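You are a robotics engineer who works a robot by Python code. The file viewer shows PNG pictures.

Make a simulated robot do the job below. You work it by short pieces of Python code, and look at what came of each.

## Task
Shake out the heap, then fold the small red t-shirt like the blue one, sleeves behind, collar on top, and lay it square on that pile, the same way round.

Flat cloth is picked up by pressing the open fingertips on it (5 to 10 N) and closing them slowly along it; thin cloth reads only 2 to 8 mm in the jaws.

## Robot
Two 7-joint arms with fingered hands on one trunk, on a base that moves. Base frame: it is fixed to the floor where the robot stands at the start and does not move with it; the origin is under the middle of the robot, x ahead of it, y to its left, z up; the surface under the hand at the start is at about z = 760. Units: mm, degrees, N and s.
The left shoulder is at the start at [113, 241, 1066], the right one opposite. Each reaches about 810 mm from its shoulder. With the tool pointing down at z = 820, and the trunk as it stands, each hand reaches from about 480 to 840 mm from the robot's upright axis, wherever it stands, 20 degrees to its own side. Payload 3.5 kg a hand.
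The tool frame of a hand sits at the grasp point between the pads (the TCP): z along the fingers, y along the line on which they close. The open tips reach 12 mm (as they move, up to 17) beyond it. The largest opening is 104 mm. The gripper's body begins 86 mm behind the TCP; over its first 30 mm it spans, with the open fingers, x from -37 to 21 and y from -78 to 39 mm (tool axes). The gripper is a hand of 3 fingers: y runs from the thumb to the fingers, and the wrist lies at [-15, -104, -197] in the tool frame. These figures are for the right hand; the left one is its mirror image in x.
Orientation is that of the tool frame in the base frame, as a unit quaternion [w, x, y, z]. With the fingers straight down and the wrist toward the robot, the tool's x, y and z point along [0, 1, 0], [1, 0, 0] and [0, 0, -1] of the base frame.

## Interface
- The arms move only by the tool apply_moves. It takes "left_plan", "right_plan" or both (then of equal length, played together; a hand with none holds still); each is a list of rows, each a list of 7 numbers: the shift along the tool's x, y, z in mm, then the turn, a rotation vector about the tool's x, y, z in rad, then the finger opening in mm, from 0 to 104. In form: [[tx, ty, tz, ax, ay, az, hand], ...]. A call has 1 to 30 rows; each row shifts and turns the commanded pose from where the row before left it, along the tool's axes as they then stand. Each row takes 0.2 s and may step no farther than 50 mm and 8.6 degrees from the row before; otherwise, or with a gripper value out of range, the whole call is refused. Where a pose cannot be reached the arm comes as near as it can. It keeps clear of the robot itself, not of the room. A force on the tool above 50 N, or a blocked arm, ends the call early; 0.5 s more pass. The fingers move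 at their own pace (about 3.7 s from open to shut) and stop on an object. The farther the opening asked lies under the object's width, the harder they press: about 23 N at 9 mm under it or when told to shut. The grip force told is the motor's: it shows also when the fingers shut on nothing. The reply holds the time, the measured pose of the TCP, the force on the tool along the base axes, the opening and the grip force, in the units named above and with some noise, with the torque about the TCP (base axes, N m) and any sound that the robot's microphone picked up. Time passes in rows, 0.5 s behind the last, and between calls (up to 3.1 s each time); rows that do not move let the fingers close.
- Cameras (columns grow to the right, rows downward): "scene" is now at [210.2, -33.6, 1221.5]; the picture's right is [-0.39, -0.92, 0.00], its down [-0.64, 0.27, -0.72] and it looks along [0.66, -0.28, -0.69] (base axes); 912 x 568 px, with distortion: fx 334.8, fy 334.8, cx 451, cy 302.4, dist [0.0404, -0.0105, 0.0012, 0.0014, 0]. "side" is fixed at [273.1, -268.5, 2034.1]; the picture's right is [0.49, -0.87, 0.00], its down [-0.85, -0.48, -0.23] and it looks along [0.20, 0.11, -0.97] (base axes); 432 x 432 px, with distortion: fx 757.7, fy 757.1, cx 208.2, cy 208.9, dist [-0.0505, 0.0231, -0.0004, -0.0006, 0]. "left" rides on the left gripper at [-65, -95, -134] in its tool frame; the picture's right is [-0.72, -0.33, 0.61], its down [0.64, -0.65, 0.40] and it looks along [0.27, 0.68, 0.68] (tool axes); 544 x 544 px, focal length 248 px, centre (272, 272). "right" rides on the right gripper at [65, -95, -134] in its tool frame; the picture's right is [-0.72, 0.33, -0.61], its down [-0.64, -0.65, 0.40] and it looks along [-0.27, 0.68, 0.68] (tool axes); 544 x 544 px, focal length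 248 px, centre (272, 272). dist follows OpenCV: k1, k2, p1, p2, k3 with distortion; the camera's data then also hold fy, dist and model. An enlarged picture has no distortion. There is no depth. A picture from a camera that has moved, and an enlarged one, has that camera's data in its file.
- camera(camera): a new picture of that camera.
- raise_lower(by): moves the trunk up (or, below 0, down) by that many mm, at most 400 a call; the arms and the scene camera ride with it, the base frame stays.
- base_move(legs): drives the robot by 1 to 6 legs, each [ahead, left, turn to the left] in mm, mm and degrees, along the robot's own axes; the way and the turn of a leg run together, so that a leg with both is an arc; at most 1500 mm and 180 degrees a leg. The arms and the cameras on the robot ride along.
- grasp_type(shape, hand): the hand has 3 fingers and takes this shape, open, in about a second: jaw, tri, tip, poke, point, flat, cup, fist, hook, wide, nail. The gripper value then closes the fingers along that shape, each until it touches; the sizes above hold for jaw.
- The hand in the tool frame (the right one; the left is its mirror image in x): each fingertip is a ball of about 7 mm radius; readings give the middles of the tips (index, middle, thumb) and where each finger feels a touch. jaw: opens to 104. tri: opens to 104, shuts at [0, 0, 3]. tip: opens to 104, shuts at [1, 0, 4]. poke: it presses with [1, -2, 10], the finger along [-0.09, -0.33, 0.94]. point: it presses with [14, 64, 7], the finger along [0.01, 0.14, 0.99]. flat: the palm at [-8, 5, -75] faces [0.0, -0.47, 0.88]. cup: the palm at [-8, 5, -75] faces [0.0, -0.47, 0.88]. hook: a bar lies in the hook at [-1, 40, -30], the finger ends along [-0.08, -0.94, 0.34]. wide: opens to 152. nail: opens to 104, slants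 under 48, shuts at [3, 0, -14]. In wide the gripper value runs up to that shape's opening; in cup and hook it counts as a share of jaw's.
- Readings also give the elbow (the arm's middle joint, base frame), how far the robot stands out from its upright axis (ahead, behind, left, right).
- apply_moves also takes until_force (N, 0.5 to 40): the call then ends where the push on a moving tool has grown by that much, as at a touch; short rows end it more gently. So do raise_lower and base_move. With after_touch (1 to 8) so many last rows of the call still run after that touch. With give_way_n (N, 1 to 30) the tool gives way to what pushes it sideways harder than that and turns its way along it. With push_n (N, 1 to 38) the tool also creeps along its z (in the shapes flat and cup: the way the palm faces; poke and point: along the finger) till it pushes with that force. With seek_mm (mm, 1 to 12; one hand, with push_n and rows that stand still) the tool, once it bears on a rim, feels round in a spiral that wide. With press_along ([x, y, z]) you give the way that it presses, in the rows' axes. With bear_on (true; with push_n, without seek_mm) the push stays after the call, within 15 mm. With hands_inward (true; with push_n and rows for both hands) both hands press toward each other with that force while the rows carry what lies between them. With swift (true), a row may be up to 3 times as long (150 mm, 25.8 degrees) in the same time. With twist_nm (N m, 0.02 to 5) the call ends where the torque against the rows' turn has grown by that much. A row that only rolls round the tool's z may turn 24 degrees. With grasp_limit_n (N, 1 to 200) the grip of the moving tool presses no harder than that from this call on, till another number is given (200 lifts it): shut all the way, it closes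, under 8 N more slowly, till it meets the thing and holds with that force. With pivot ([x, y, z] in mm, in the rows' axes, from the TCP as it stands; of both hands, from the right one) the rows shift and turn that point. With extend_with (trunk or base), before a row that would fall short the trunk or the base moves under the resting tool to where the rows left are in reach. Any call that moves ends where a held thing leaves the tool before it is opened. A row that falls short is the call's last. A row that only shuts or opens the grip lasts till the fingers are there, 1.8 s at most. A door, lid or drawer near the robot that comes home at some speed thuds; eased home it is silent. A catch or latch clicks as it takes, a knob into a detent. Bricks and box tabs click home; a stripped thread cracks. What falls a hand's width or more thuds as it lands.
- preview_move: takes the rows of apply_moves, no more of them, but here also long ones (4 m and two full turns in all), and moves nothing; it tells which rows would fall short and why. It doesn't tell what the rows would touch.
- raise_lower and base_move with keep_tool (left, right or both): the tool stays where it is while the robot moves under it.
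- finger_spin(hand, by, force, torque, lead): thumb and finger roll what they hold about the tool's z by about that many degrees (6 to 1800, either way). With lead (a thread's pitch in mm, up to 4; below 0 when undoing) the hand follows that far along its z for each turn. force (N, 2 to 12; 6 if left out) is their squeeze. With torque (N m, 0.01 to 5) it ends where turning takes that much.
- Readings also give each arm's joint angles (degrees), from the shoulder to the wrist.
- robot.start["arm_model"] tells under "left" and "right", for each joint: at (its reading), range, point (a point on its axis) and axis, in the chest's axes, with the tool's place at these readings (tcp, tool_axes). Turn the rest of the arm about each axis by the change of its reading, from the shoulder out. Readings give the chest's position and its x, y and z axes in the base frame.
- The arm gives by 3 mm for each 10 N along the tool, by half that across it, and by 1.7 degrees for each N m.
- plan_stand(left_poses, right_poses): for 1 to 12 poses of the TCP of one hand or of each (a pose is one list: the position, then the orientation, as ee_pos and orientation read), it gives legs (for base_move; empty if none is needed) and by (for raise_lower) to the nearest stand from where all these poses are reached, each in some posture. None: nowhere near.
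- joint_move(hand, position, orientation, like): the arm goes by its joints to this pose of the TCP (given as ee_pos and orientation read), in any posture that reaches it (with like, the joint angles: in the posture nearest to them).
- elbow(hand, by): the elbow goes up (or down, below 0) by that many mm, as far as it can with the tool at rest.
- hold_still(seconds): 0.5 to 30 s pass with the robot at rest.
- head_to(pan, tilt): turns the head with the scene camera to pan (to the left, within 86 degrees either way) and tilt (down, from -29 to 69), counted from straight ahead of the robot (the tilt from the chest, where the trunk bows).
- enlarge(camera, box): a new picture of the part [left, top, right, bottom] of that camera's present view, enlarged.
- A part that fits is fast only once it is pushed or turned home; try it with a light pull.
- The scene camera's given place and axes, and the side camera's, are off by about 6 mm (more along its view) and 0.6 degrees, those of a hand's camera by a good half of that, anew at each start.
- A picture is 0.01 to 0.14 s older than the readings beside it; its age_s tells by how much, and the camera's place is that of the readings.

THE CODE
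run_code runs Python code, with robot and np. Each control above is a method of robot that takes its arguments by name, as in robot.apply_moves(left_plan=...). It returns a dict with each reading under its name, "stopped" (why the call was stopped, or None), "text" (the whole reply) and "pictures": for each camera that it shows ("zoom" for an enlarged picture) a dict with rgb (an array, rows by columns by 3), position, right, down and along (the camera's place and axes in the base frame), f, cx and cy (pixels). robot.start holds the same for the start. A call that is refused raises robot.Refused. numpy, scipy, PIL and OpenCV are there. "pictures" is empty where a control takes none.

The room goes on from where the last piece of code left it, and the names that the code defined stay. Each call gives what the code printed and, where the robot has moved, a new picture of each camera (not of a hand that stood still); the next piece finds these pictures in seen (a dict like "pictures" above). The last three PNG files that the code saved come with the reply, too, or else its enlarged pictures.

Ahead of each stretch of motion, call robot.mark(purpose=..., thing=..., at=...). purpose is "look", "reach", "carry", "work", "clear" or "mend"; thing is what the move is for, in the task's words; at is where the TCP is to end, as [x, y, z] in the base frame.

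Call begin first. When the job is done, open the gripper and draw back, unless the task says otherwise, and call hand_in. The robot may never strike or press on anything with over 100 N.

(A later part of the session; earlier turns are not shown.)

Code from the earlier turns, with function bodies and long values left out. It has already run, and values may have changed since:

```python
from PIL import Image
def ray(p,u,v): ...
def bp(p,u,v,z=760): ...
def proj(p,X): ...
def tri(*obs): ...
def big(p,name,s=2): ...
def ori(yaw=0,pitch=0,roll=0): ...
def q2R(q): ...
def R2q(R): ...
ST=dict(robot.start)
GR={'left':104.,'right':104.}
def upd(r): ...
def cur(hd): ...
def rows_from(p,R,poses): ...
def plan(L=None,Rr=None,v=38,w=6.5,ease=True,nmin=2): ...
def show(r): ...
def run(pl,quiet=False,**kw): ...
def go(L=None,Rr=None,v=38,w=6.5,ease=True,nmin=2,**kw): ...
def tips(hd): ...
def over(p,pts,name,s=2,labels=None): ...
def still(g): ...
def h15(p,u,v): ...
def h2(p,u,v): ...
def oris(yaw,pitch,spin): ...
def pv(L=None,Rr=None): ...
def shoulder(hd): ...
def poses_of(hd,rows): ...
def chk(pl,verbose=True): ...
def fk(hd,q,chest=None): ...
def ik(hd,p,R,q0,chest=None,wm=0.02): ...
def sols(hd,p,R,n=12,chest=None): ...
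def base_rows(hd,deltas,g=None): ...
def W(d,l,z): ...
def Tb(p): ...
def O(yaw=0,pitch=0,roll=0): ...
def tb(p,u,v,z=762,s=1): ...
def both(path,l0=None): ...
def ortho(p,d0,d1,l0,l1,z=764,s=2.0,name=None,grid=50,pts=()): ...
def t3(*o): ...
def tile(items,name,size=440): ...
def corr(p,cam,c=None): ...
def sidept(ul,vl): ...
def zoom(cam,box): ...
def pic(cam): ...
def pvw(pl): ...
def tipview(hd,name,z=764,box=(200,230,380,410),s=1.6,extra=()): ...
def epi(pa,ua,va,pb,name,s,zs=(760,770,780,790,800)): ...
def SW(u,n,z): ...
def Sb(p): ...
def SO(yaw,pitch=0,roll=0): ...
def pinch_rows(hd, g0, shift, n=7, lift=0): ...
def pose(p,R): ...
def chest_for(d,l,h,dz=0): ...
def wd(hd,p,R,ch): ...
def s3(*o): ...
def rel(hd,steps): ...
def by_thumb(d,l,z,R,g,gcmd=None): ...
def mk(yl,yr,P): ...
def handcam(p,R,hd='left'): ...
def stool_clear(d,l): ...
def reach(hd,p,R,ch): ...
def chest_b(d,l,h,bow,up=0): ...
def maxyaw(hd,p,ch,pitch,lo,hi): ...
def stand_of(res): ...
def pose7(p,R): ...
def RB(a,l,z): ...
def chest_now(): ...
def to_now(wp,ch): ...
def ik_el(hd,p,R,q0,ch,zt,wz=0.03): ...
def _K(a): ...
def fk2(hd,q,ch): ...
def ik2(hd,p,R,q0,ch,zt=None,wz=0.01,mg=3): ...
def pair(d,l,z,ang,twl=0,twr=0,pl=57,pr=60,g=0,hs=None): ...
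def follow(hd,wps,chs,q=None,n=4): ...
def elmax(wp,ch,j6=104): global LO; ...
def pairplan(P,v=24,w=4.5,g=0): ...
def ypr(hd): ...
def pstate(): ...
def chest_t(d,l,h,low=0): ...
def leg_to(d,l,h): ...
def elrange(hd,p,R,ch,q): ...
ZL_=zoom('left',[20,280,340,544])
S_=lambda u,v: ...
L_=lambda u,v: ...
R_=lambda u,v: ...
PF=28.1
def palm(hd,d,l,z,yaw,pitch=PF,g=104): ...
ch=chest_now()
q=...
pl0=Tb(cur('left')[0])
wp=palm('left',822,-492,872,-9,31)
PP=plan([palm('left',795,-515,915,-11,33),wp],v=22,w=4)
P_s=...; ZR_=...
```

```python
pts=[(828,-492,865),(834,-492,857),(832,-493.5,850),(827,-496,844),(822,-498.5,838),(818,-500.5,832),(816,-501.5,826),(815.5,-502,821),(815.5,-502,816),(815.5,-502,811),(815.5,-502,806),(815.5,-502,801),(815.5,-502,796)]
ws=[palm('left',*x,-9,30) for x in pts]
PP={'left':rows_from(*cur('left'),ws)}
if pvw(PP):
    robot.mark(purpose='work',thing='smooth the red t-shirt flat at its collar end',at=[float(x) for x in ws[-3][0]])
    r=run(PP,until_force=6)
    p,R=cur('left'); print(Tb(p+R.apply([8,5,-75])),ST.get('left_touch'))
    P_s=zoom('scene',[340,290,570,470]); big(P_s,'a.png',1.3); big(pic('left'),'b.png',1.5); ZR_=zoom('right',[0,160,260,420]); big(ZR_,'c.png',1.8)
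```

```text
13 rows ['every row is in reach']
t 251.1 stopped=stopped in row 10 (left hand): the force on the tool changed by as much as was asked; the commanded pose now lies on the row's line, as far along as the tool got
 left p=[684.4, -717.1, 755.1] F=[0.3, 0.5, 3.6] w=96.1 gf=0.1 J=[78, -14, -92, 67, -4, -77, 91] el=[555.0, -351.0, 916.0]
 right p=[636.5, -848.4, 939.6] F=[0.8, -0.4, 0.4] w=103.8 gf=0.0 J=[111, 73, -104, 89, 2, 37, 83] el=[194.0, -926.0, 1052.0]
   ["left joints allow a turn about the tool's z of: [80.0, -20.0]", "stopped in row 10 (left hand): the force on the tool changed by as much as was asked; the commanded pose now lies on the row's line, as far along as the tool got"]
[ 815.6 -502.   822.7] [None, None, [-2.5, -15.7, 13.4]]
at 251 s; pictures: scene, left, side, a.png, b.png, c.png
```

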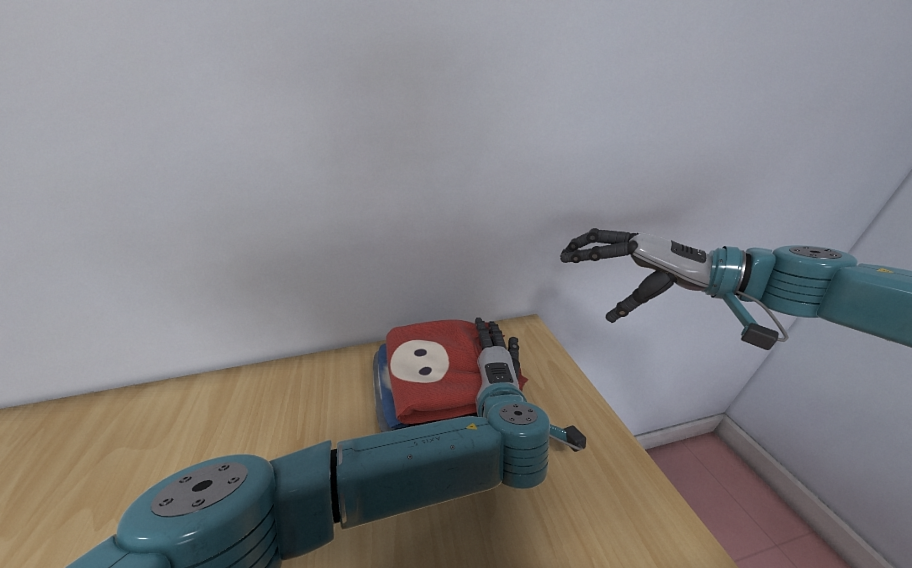

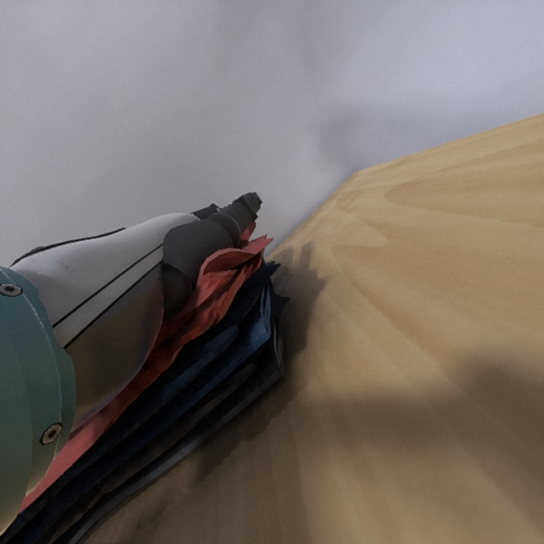

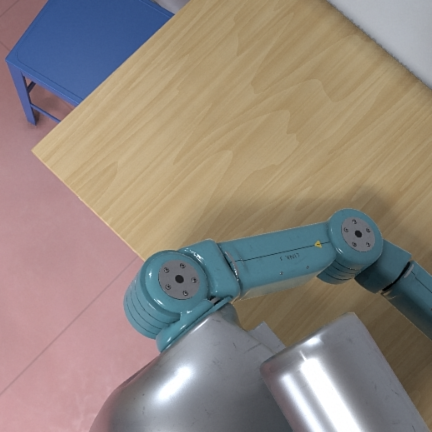

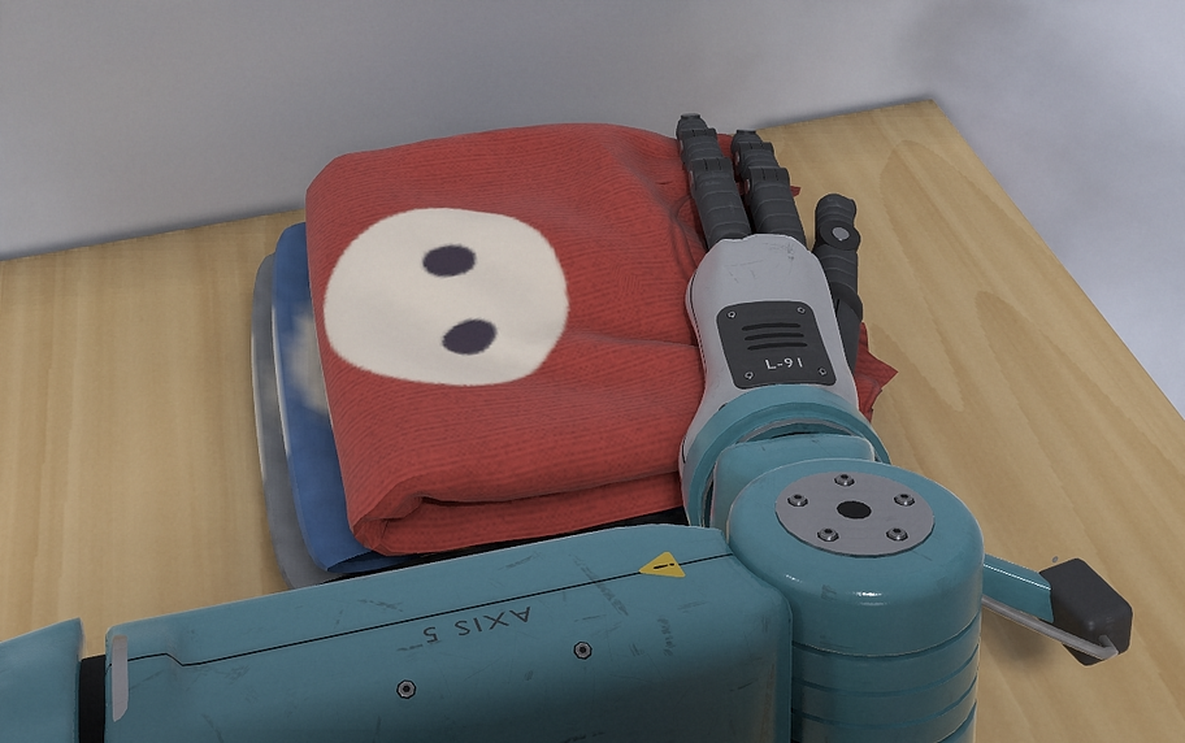

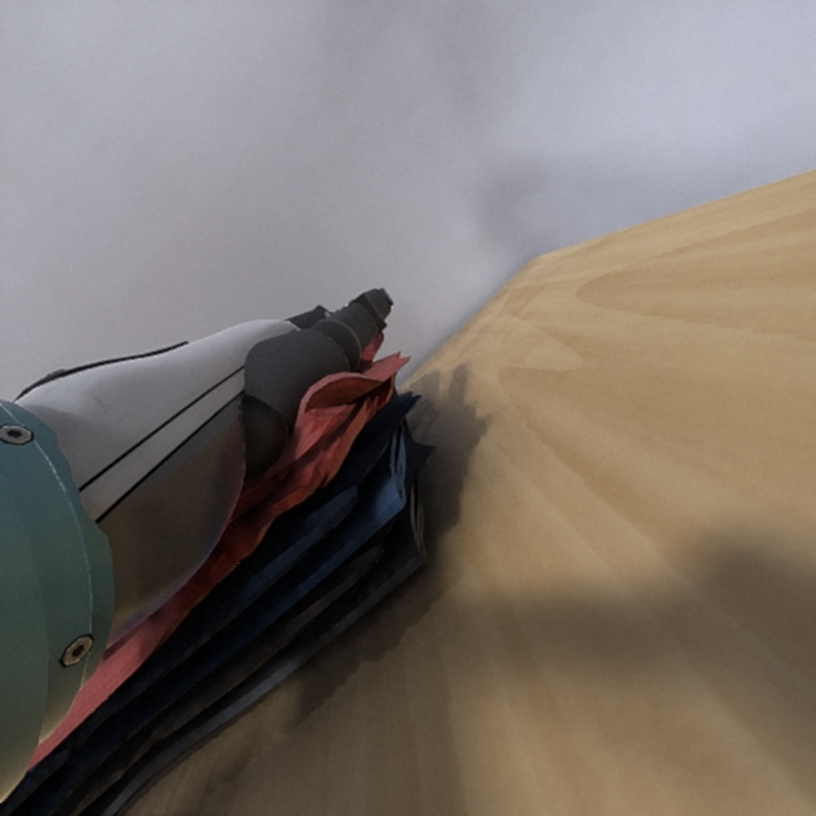

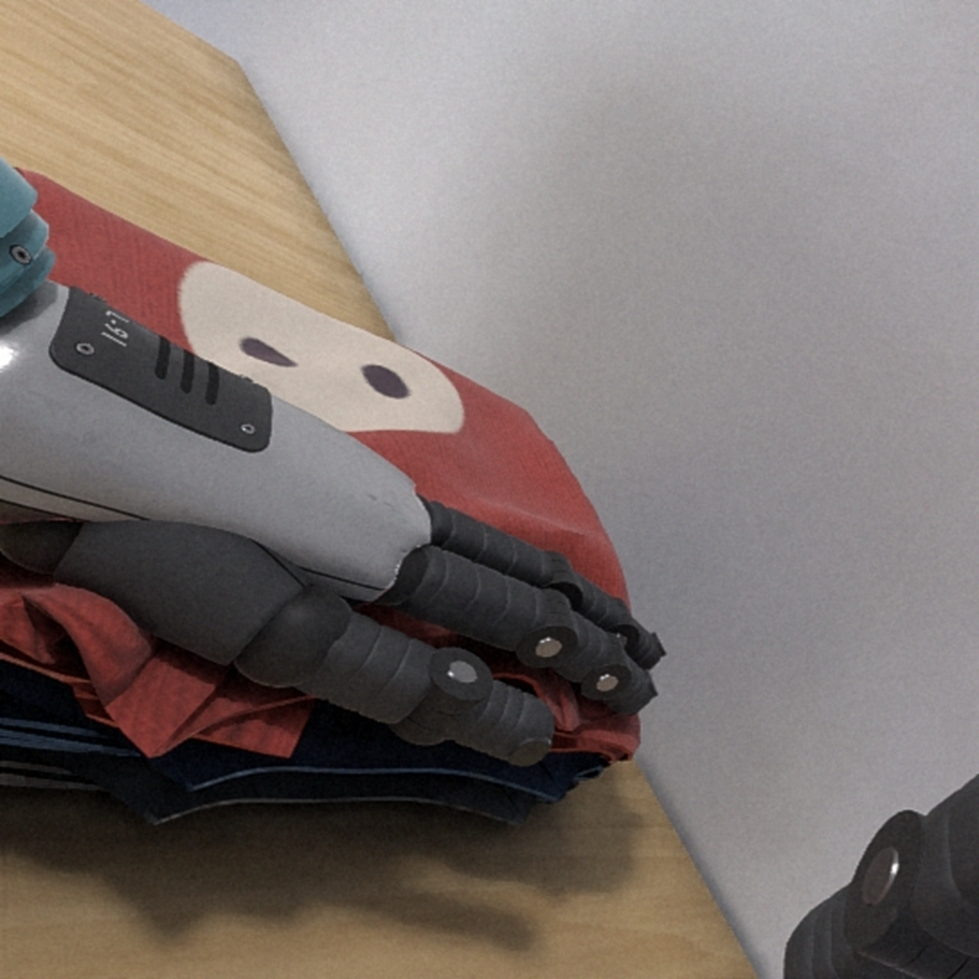

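```python
ws=[palm('left',815.6,-502,z,-9,pt) for z,pt in [(820.5,29),(818.5,28),(816.5,27),(814.5,26.5),(812.5,26.5),(810.5,26.5)]]
r=run({'left':rows_from(*cur('left'),ws)},until_force=6)
p,R=cur('left'); pm=Tb(p+R.apply([8,5,-75])); print(pm,Tb(tips('left')).round())
pt=ypr('left')[1]
ws=[palm('left',pm[0]+dd,pm[1]+dl,pm[2]+dz,-9-dy,pt+dp) for dd,dl,dz,dy,dp in [(0,0,0,0,0),(0,0,4,0,0),(0,0,11,0,.5),(0,0,20,0,1),(0,1,30,1,1.5),(-1,5,41,2,2),(-3,14,51,4,2.5),(-5,26,58,7,3),(-6,36,61,9,3),(-6,40,62,10,3)]]
PP={'left':rows_from(*cur('left'),ws)}
if pvw(PP):
    robot.mark(purpose='clear',thing='red t-shirt on the pile',at=[float(x) for x in ws[-1][0]])
    r=run(PP)
    P_s=zoom('scene',[340,290,570,470]); big(P_s,'a.png',1.3); big(pic('left'),'b.png',1.5); ZR_=zoom('right',[0,160,260,420]); big(ZR_,'c.png',1.8)
```

```text
t 252.7 stopped=stopped in row 5 (left hand): the force on the tool changed by as much as was asked; the commanded pose now lies on the row's line, as far along as the tool got
 left p=[681.4, -715.6, 752.2] F=[1.3, 0.2, 4.1] w=0.0 gf=0.0 J=[78, -14, -90, 67, -2, -78, 89] el=[554.0, -353.0, 917.0]
 right p=[636.5, -848.4, 939.8] F=[0.7, -0.3, 0.1] w=103.8 gf=0.1 J=[111, 73, -104, 89, 2, 37, 83] el=[194.0, -926.0, 1052.0]
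   ["left joints allow a turn about the tool's z of: [70.0, -20.0]", "stopped in row 5 (left hand): the force on the tool changed by as much as was asked; the commanded pose now lies on the row's line, as far along as the tool got"]
[ 815.8 -502.5  821.5] [[ 916. -539.  818.]
 [ 930. -517.  817.]
 [ 867. -561.  820.]]
10 rows ['every row is in reach']
t 255.5 stopped=None
 left p=[684.8, -680.8, 814.8] F=[-0.3, -0.3, 0.3] w=96.1 gf=0.1 J=[84, 0, -88, 91, 2, -78, 82] el=[605.0, -293.0, 936.0]
 right p=[636.6, -848.8, 939.6] F=[0.6, -0.3, 0.2] w=103.8 gf=0.0 J=[111, 73, -104, 89, 2, 37, 83] el=[194.0, -926.0, 1052.0]
   ["left joints allow a turn about the tool's z of: [70.0, -60.0]"]
at 256 s; pictures: scene, left, side, a.png, b.png, c.png
```

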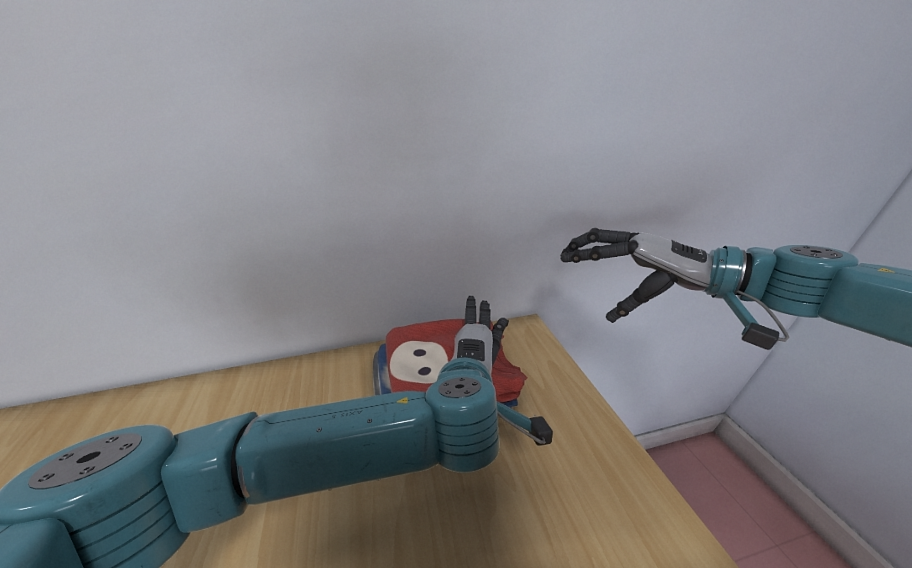

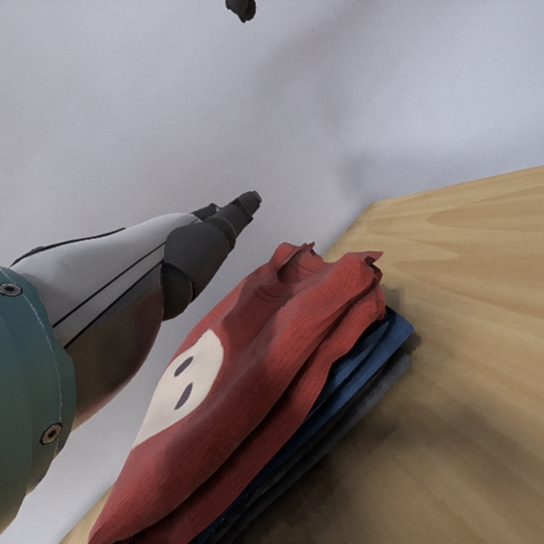

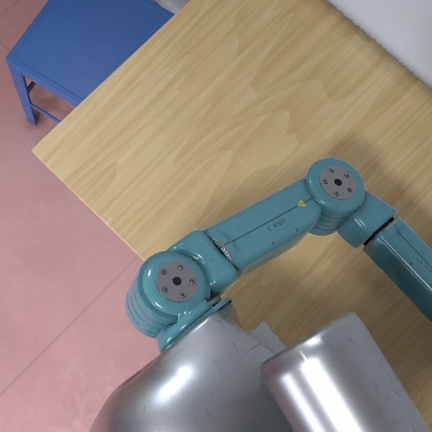

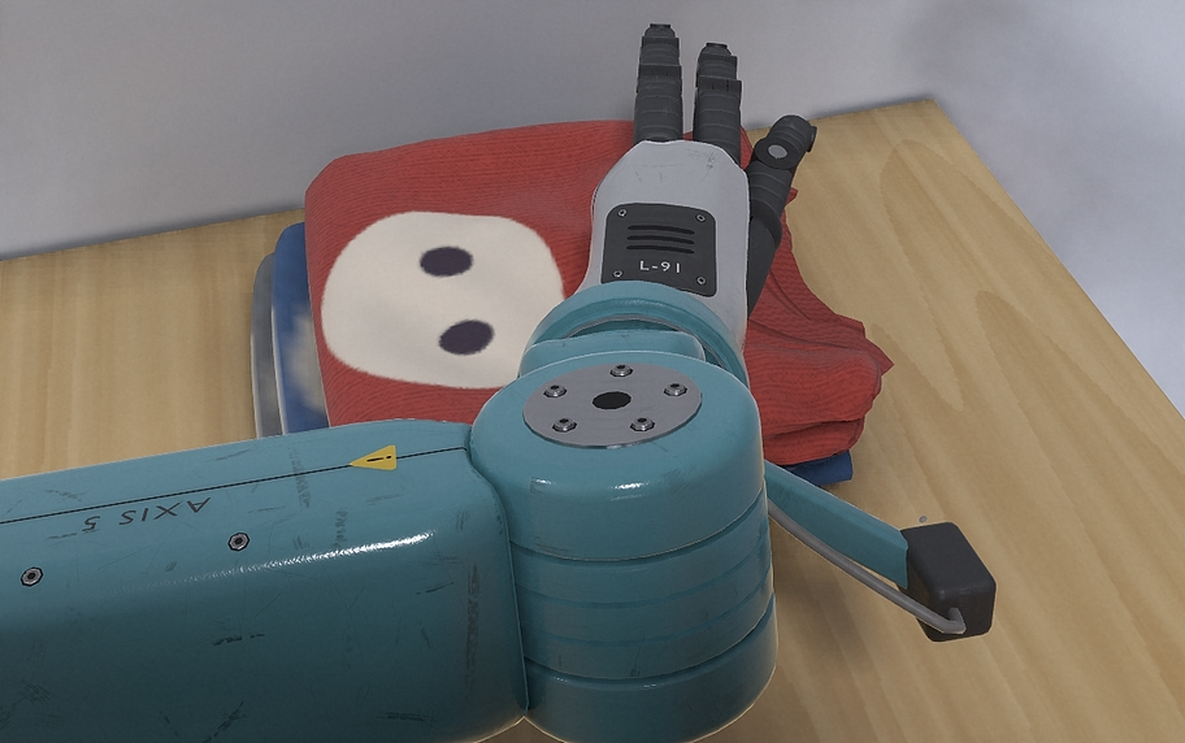

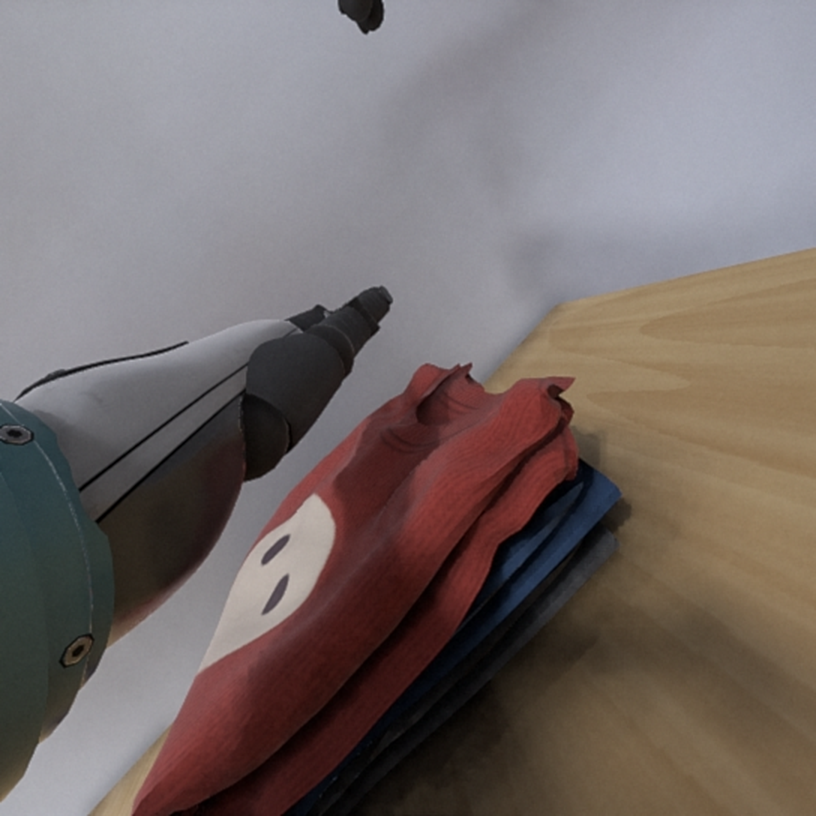

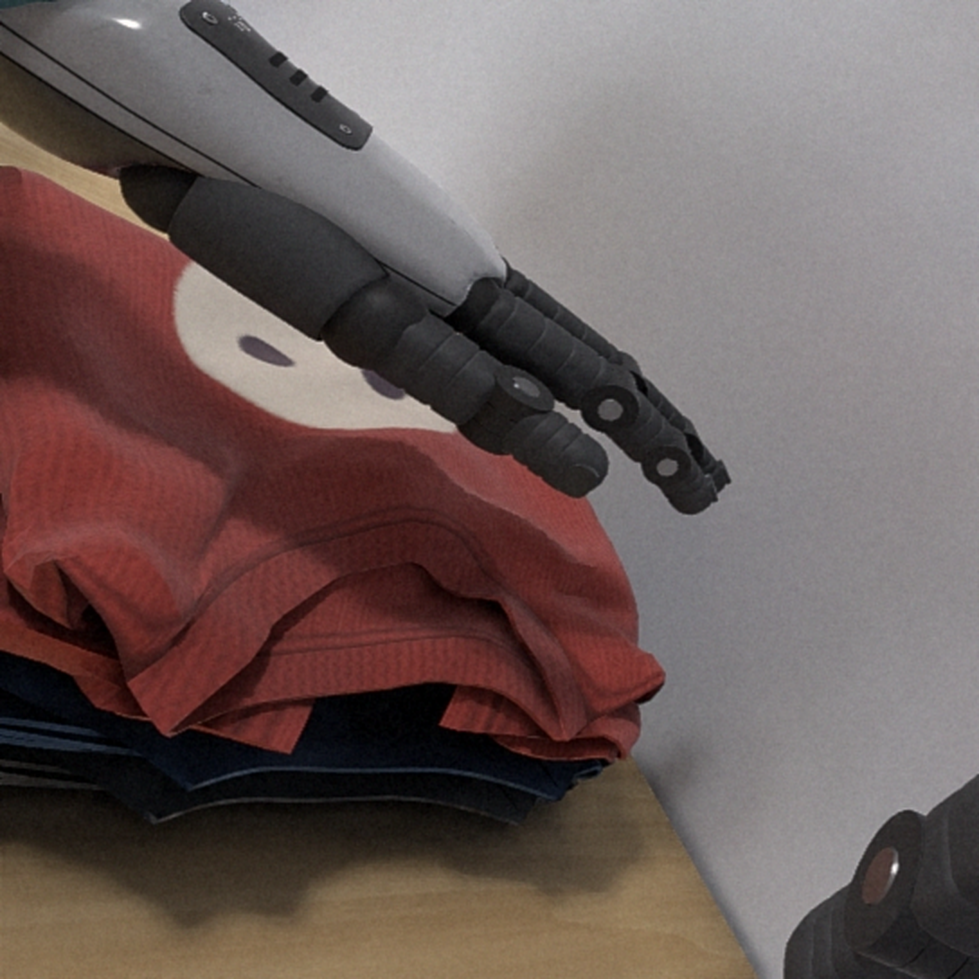

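```python
P_l=pic('left')
S_=lambda u,v:(P_s,u,v,1.3); L_=lambda u,v:(P_l,u,v,1.5); R_=lambda u,v:(ZR_,u,v,1.8)
for n,o in {'near eye':(S_(465,337),R_(266,350),L_(276,592)),'far eye':(S_(445,261),L_(276,548)),'near collar tip':(S_(893,364),R_(168,736),L_(574,379)),'far collar tip':(R_(568,768),L_(471,364)),'far shoulder':(R_(664,680),L_(425,365)),'blue near hem':(S_(851,480),L_(621,495)),'red near hem corner':(S_(850,450),L_(577,470))}.items():
    X,e=t3(*o); print(n,X.round(),e)
for uv in [(134,810),(170,725),(200,668),(240,570),(290,490),(360,420),(410,385)]:
    o,dv=ray(P_l,uv[0]/1.5,uv[1]/1.5); o=Tb(o); dv=Tb(dv); print(uv,[(o+dv*(d-o[0])/dv[0]).round().tolist() for d in (770,850,930)])
ch=chest_now(); q=np.array(ST['left_joint angles'])
for wp in [palm('left',825,-425,835,-25),palm('left',825,-420,825,-25),palm('left',825,-372,825,-15),palm('left',825,-372,825,-30),palm('left',840,-385,825,-45)]:
    s,q=elrange('left',wp[0],wp[1],ch,np.array(q,float)); print(s,q,Tb(wp[0]).round())
```

```text
near eye [ 834. -398.  826.] [2.1, 2.0, 3.3]
far eye [ 873. -397.  829.] [1.8, 1.8]
near collar tip [ 796. -553.  808.] [0.6, 1.7, 2.2]
far collar tip [ 897. -555.  809.] [3.8, 3.8]
far shoulder [ 927. -537.  827.] [0.3, 0.3]
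blue near hem [ 760. -523.  794.] [0.8, 0.8]
red near hem corner [ 759. -519.  812.] [0.2, 0.2]
(134, 810) [[770.0, -370.0, 836.0], [850.0, -267.0, 799.0], [930.0, -164.0, 761.0]]
(170, 725) [[770.0, -394.0, 845.0], [850.0, -312.0, 815.0], [930.0, -229.0, 784.0]]
(200, 668) [[770.0, -411.0, 850.0], [850.0, -342.0, 823.0], [930.0, -274.0, 797.0]]
(240, 570) [[770.0, -438.0, 860.0], [850.0, -392.0, 842.0], [930.0, -345.0, 824.0]]
(290, 490) [[770.0, -463.0, 865.0], [850.0, -436.0, 851.0], [930.0, -410.0, 836.0]]
(360, 420) [[770.0, -488.0, 864.0], [850.0, -483.0, 849.0], [930.0, -478.0, 834.0]]
(410, 385) [[770.0, -504.0, 861.0], [850.0, -512.0, 843.0], [930.0, -520.0, 825.0]]
e 0.0  hi 1027 lo 829 near 917 [80, 10, -90, 93, 0, -65, 81] [ 850. -445.  766.]
e 0.0  hi 1062 lo 820 near 913 [79, 11, -90, 93, -1, -64, 82] [ 850. -440.  756.]
e 0.0  hi 1031 lo 809 near 890 [73, 15, -85, 99, -5, -75, 81] [ 853. -388.  756.]
e 0.0  hi 988 lo 808 near 897 [74, 21, -84, 101, -1, -57, 73] [ 848. -394.  756.]
e 0.0  hi 991 lo 827 near 912 [77, 23, -84, 94, 11, -37, 60] [ 856. -413.  756.]
at 256 s; pictures: none, as the robot has not moved
```

```python
def pat(d,l,yaw,first,pt=27.5):
    PP=plan(first+[palm('left',d,l,850,yaw,pt)],v=14,w=3)
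    if not pvw(PP): return None
    r=run(PP,quiet=True)
    if r['stopped'] or ST['left_elbow'][2]<860: show(r); return None
    ws=[palm('left',d,l,z,yaw,pt) for z in (845,840,835,831,828,825,822,819,816,813,810)]
    r=run({'left':rows_from(*cur('left'),ws)},until_force=7); p,R=cur('left'); pm=Tb(p+R.apply([8,5,-75])); print('palm',pm.round(1)); return pm
robot.mark(purpose='work',thing='pat the red t-shirt flat, middle and fold end',at=[float(x) for x in palm('left',818,-370,822,-5)[0]])
pm=pat(822,-432,-9,[palm('left',818,-438,868,-12,28.5)])
if pm is not None:
    big(pic('left'),'b.png',1.5)
    pm=pat(819,-369,-5,[palm('left',pm[0],pm[1],848,-9,27.5),palm('left',820,-415,864,-8,27.5),palm('left',819,-380,864,-6,27.5)])
    P_s=zoom('scene',[340,290,570,470]); big(P_s,'a.png',1.3); big(pic('left'),'c.png',1.5)
```

```text
6 rows ['every row is in reach']
t 259.9 stopped=stopped in row 11 (left hand): the force on the tool changed by as much as was asked; the commanded pose now lies on the row's line, as far along as the tool got
 left p=[706.5, -650.3, 752.3] F=[0.3, 0.6, 4.7] w=96.1 gf=0.0 J=[77, 1, -90, 85, -4, -80, 89] el=[591.0, -285.0, 904.0]
 right p=[636.5, -848.4, 939.7] F=[0.7, -0.2, 0.5] w=103.8 gf=0.1 J=[111, 73, -104, 89, 2, 37, 83] el=[194.0, -926.0, 1052.0]
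   ["left joints allow a turn about the tool's z of: [90.0, -60.0]", "stopped in row 11 (left hand): the force on the tool changed by as much as was asked; the commanded pose now lies on the row's line, as far along as the tool got"]
palm [ 821.8 -431.6  820.8]
10 rows ['every row is in reach']
t 265.9 stopped=stopped in row 10 (left hand): the force on the tool changed by as much as was asked; the commanded pose now lies on the row's line, as far along as the tool got
 left p=[720.8, -586.9, 753.3] F=[0.5, 0.4, 4.2] w=0.0 gf=0.1 J=[76, 11, -88, 97, -5, -86, 89] el=[606.0, -235.0, 898.0]
 right p=[636.5, -848.5, 939.7] F=[0.8, -0.4, 0.5] w=103.8 gf=0.1 J=[111, 73, -104, 89, 2, 37, 83] el=[194.0, -926.0, 1052.0]
   ["left joints allow a turn about the tool's z of: [90.0, -110.0]", "stopped in row 10 (left hand): the force on the tool changed by as much as was asked; the commanded pose now lies on the row's line, as far along as the tool got"]
palm [ 818.5 -369.3  822. ]
at 266 s; pictures: scene, left, side, b.png, a.png, c.png
```

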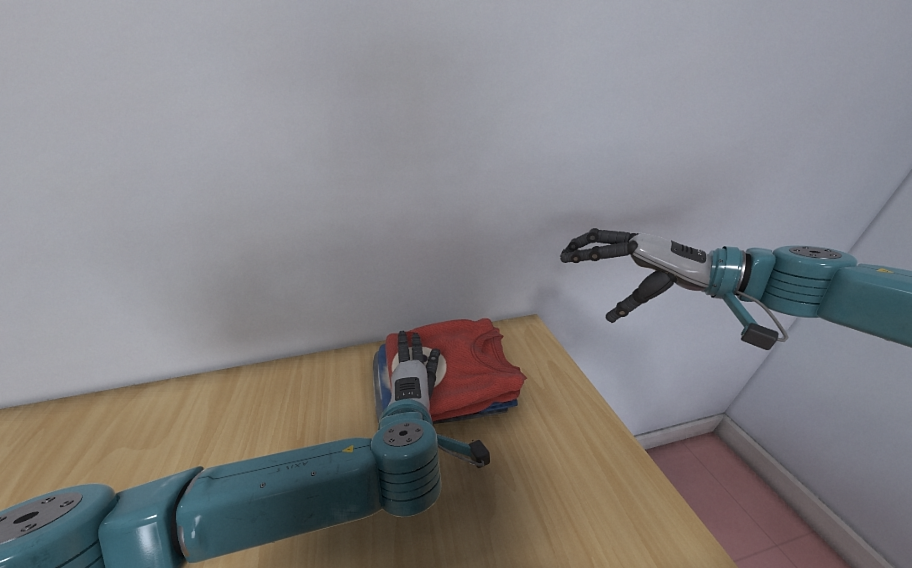

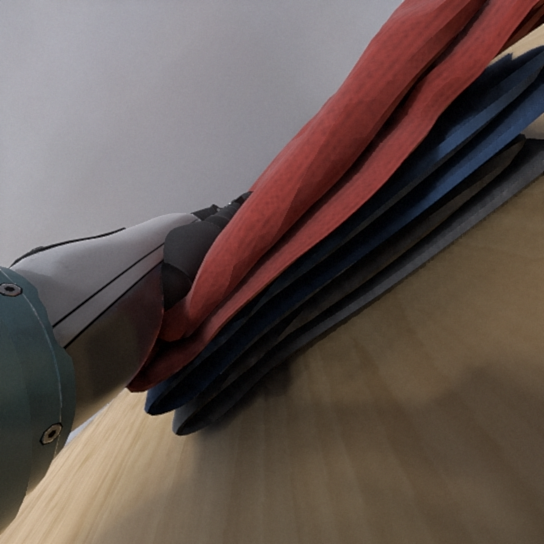

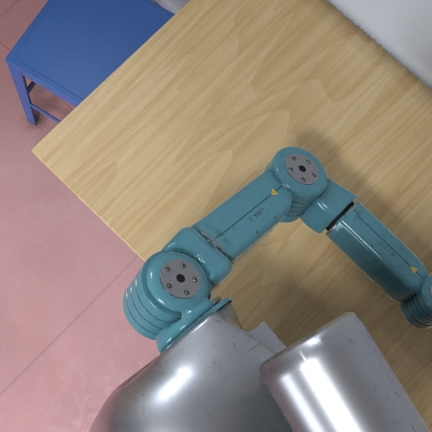

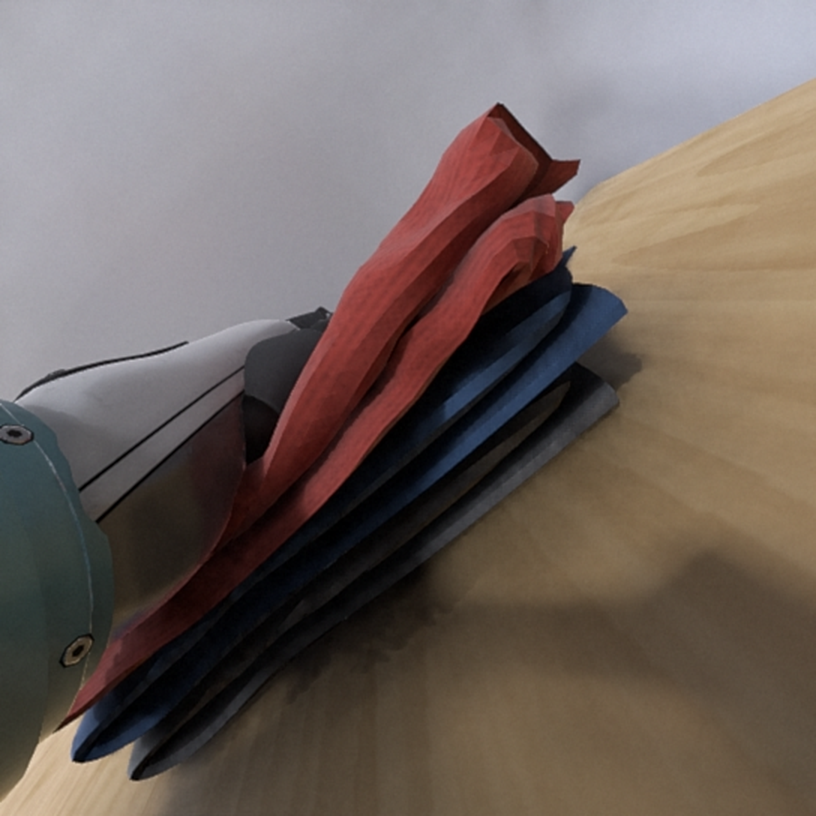

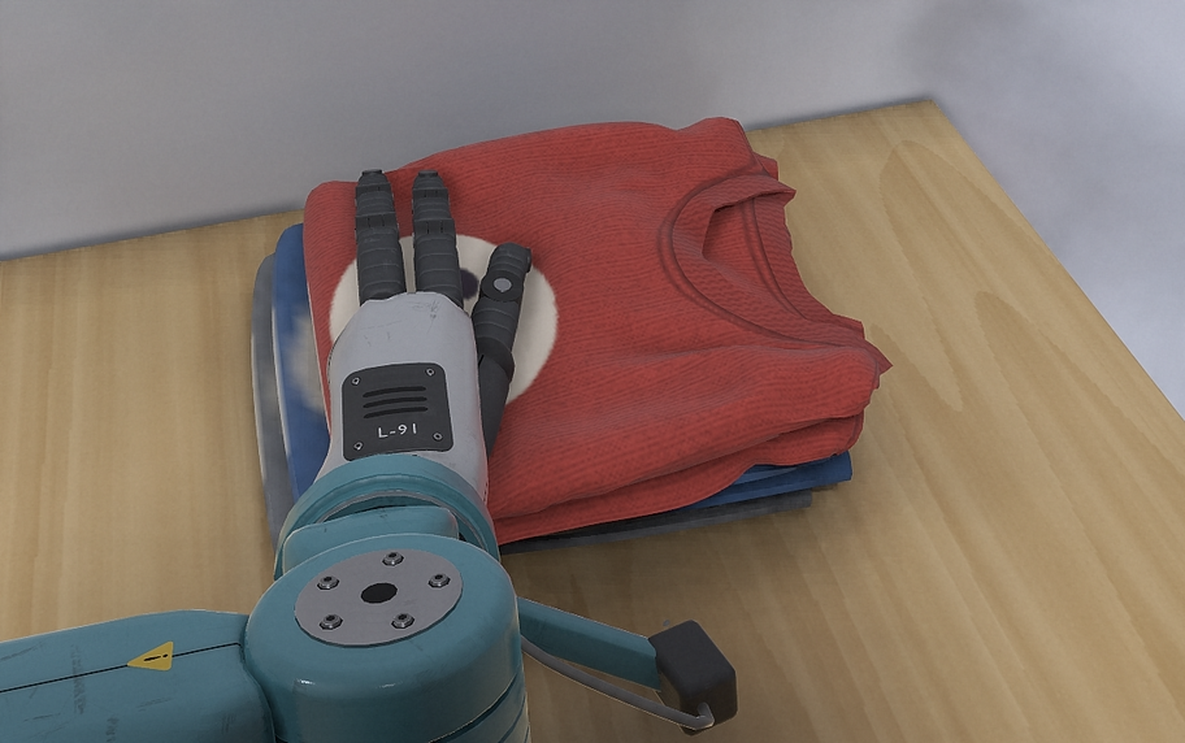

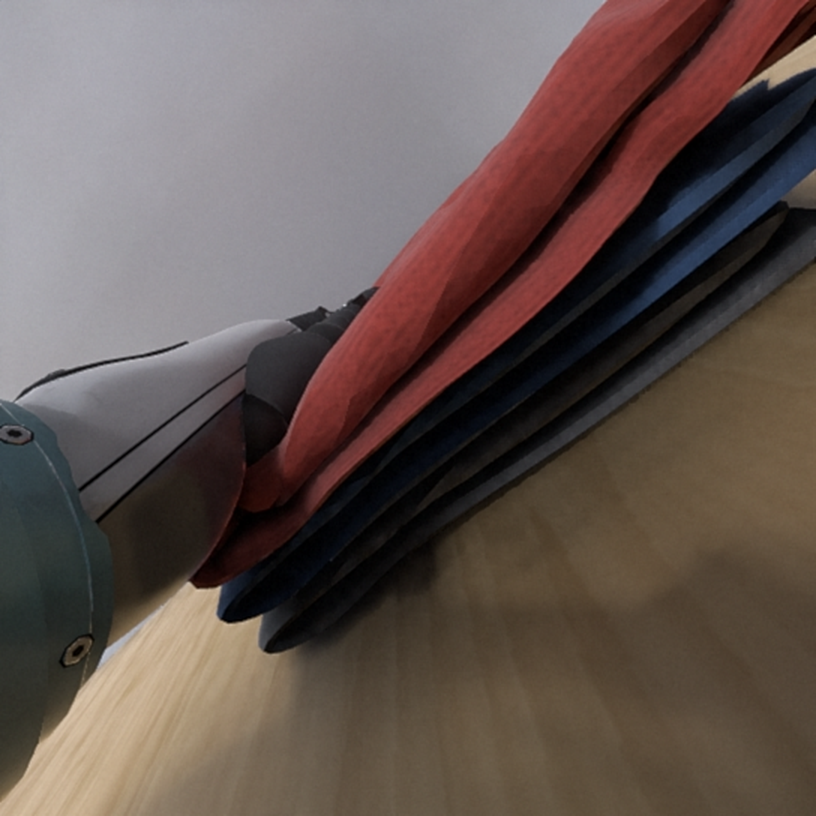

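```python
wps=[palm('left',818.5,-369,850,-5,27.5),palm('left',812,-345,895,-15,28),palm('left',775,-240,935,-42,28),palm('left',745,-170,945,-55,28)]
PP=plan(wps,v=26,w=5)
q=np.array(ST['left_joint angles'])
for wp in wps:
    s,q=elrange('left',wp[0],wp[1],chest_now(),np.array(q,float)); print(s,q)
if pvw(PP):
    robot.mark(purpose='clear',thing='red t-shirt on the pile',at=[float(x) for x in wps[-1][0]])
    r=run(PP)
    P_s=zoom('scene',[355,300,545,450]); big(P_s,'a.png',1.5); P_l=pic('left'); big(P_l,'b.png',2); ZR_=zoom('right',[0,160,260,420]); big(ZR_,'c.png',1.8)
```

```text
e 0.0  hi 987 lo 823 near 903 [76, 11, -85, 100, -3, -89, 85]
e 0.0  hi 996 lo 824 near 912 [77, 20, -78, 112, 2, -83, 75]
e 0.0  hi 1033 lo 831 near 938 [70, 52, -62, 131, 30, -51, 46]
e 0.0  hi 1067 lo 865 near 979 [62, 71, -52, 133, 65, -32, 14]
14 rows ['every row is in reach']
t 269.6 stopped=None
 left p=[679.7, -389.0, 877.8] F=[-1.0, -0.5, -0.2] w=96.1 gf=0.0 J=[100, 74, -93, 133, 60, -22, 25] el=[552.0, 55.0, 1036.0]
 right p=[636.7, -848.7, 939.5] F=[0.9, -0.6, 0.3] w=103.8 gf=0.1 J=[111, 73, -104, 89, 2, 37, 83] el=[194.0, -926.0, 1052.0]
   ["left joints allow a turn about the tool's z of: [0.0, 0.0]"]
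at 270 s; pictures: scene, left, side, a.png, b.png, c.png
```

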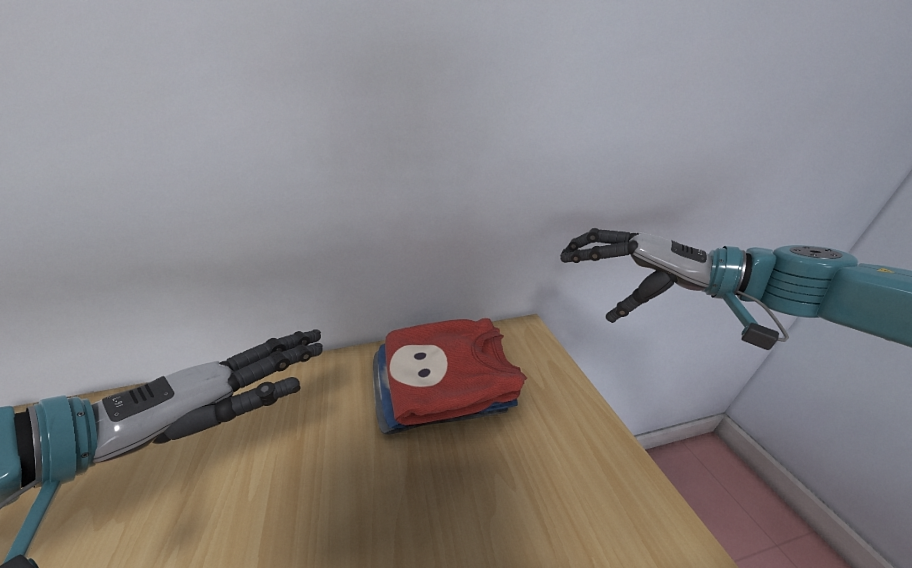

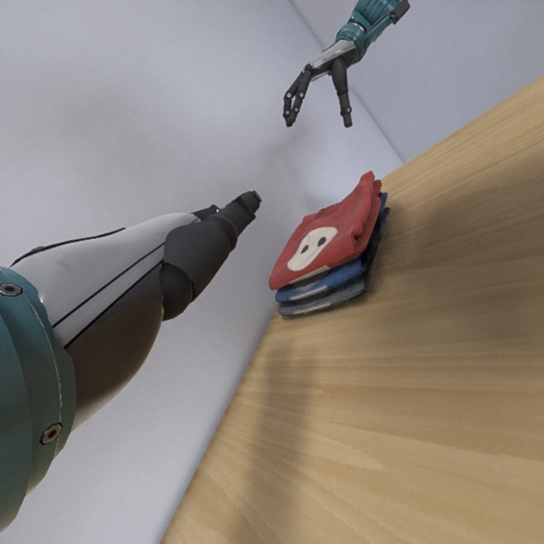

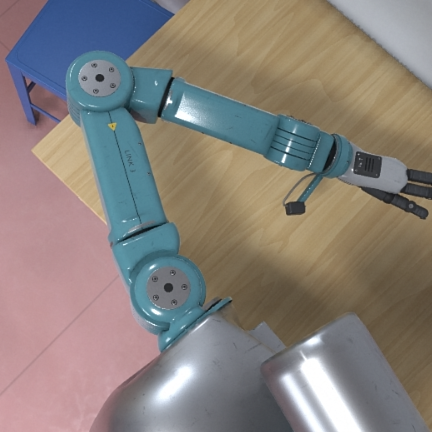

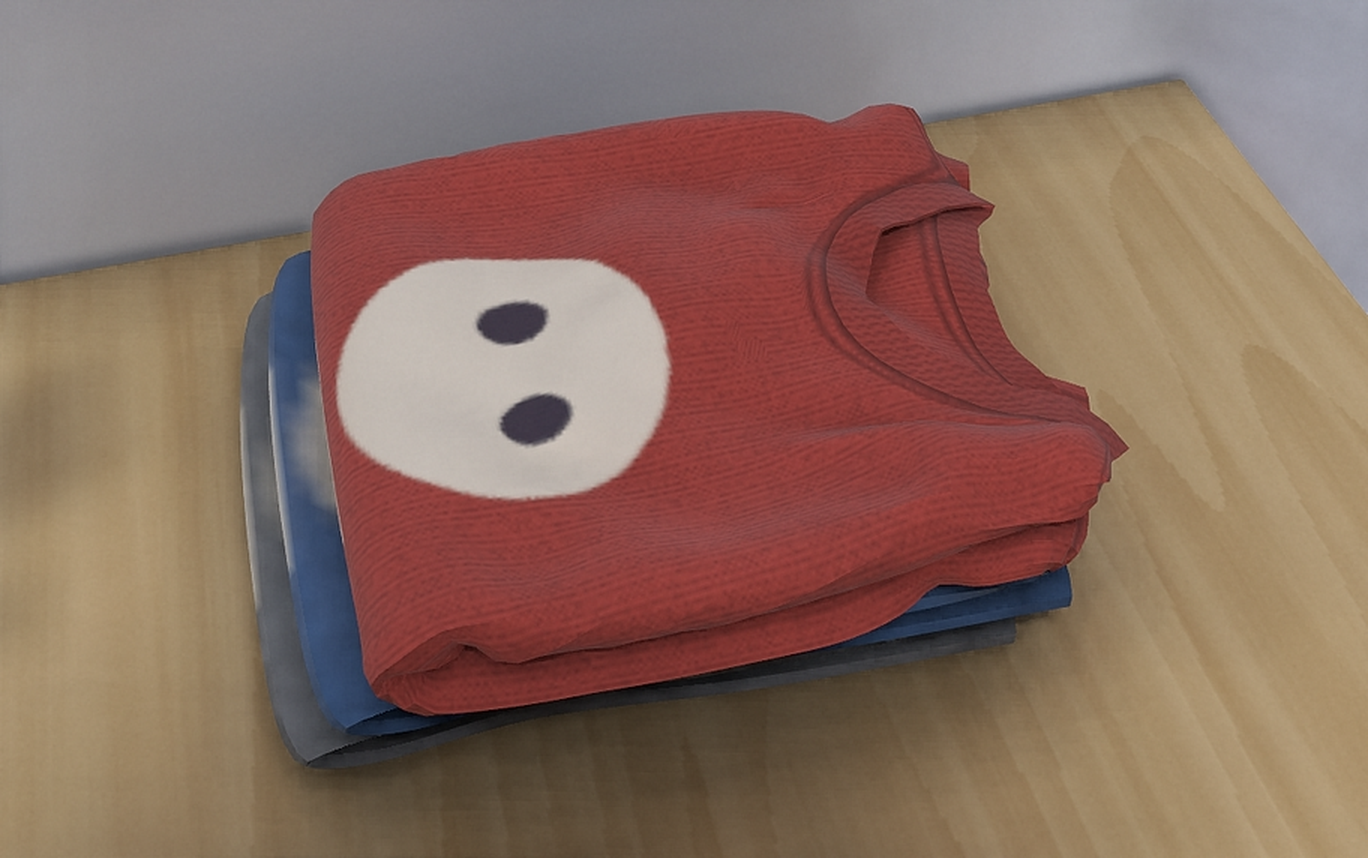

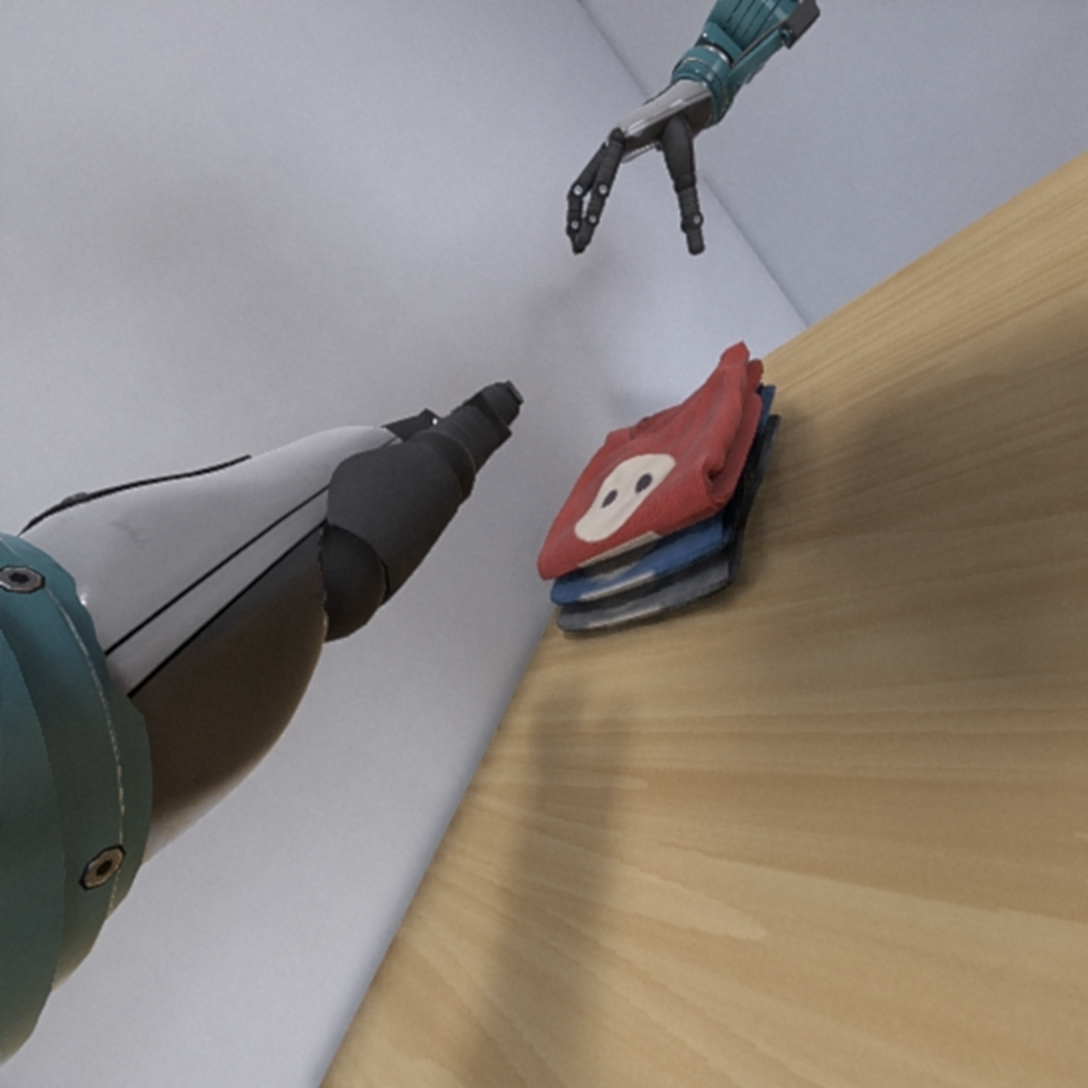

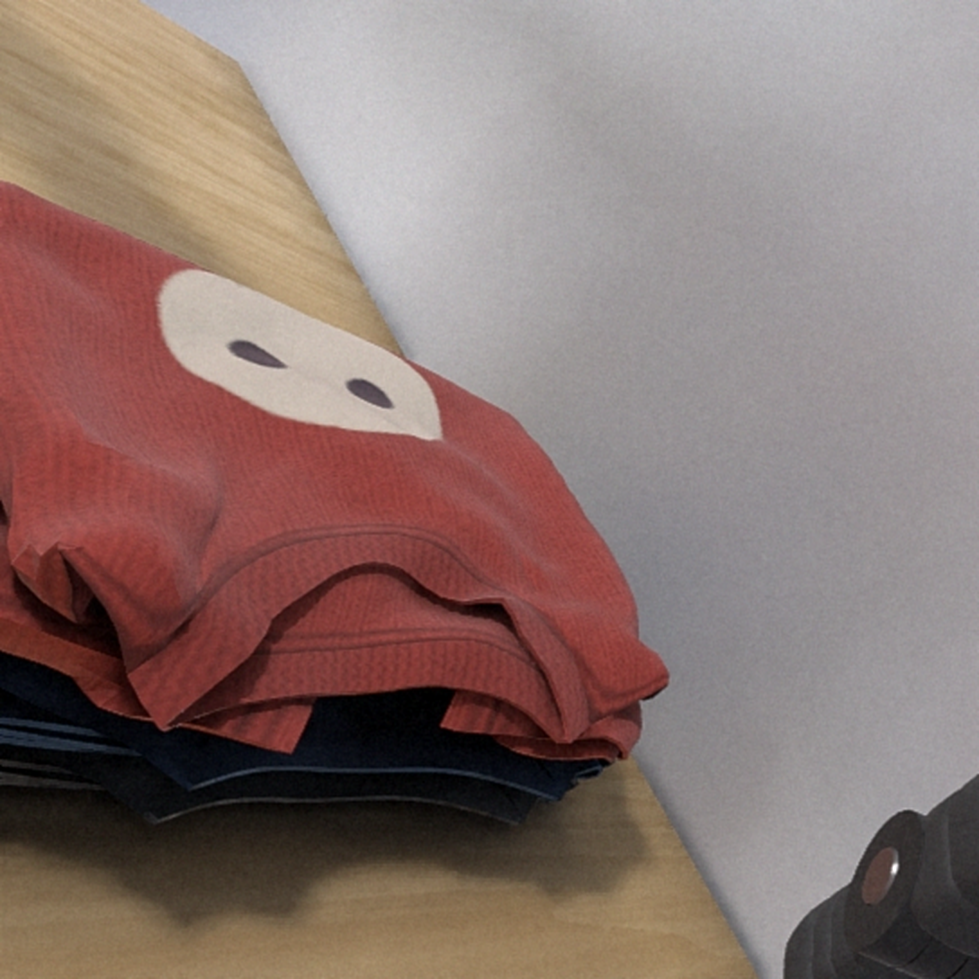

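```python
ZL_=zoom('left',[255,165,405,325]); big(ZL_,'a.png',2)
a=ortho(P_s,730,1000,-590,-280,z=822,s=2.4); b=ortho(P_s,730,1000,-590,-280,z=790,s=2.4)
Image.fromarray(np.hstack([a,b])).save('b.png')
```

```text
at 270 s; pictures: a.png, b.png
```

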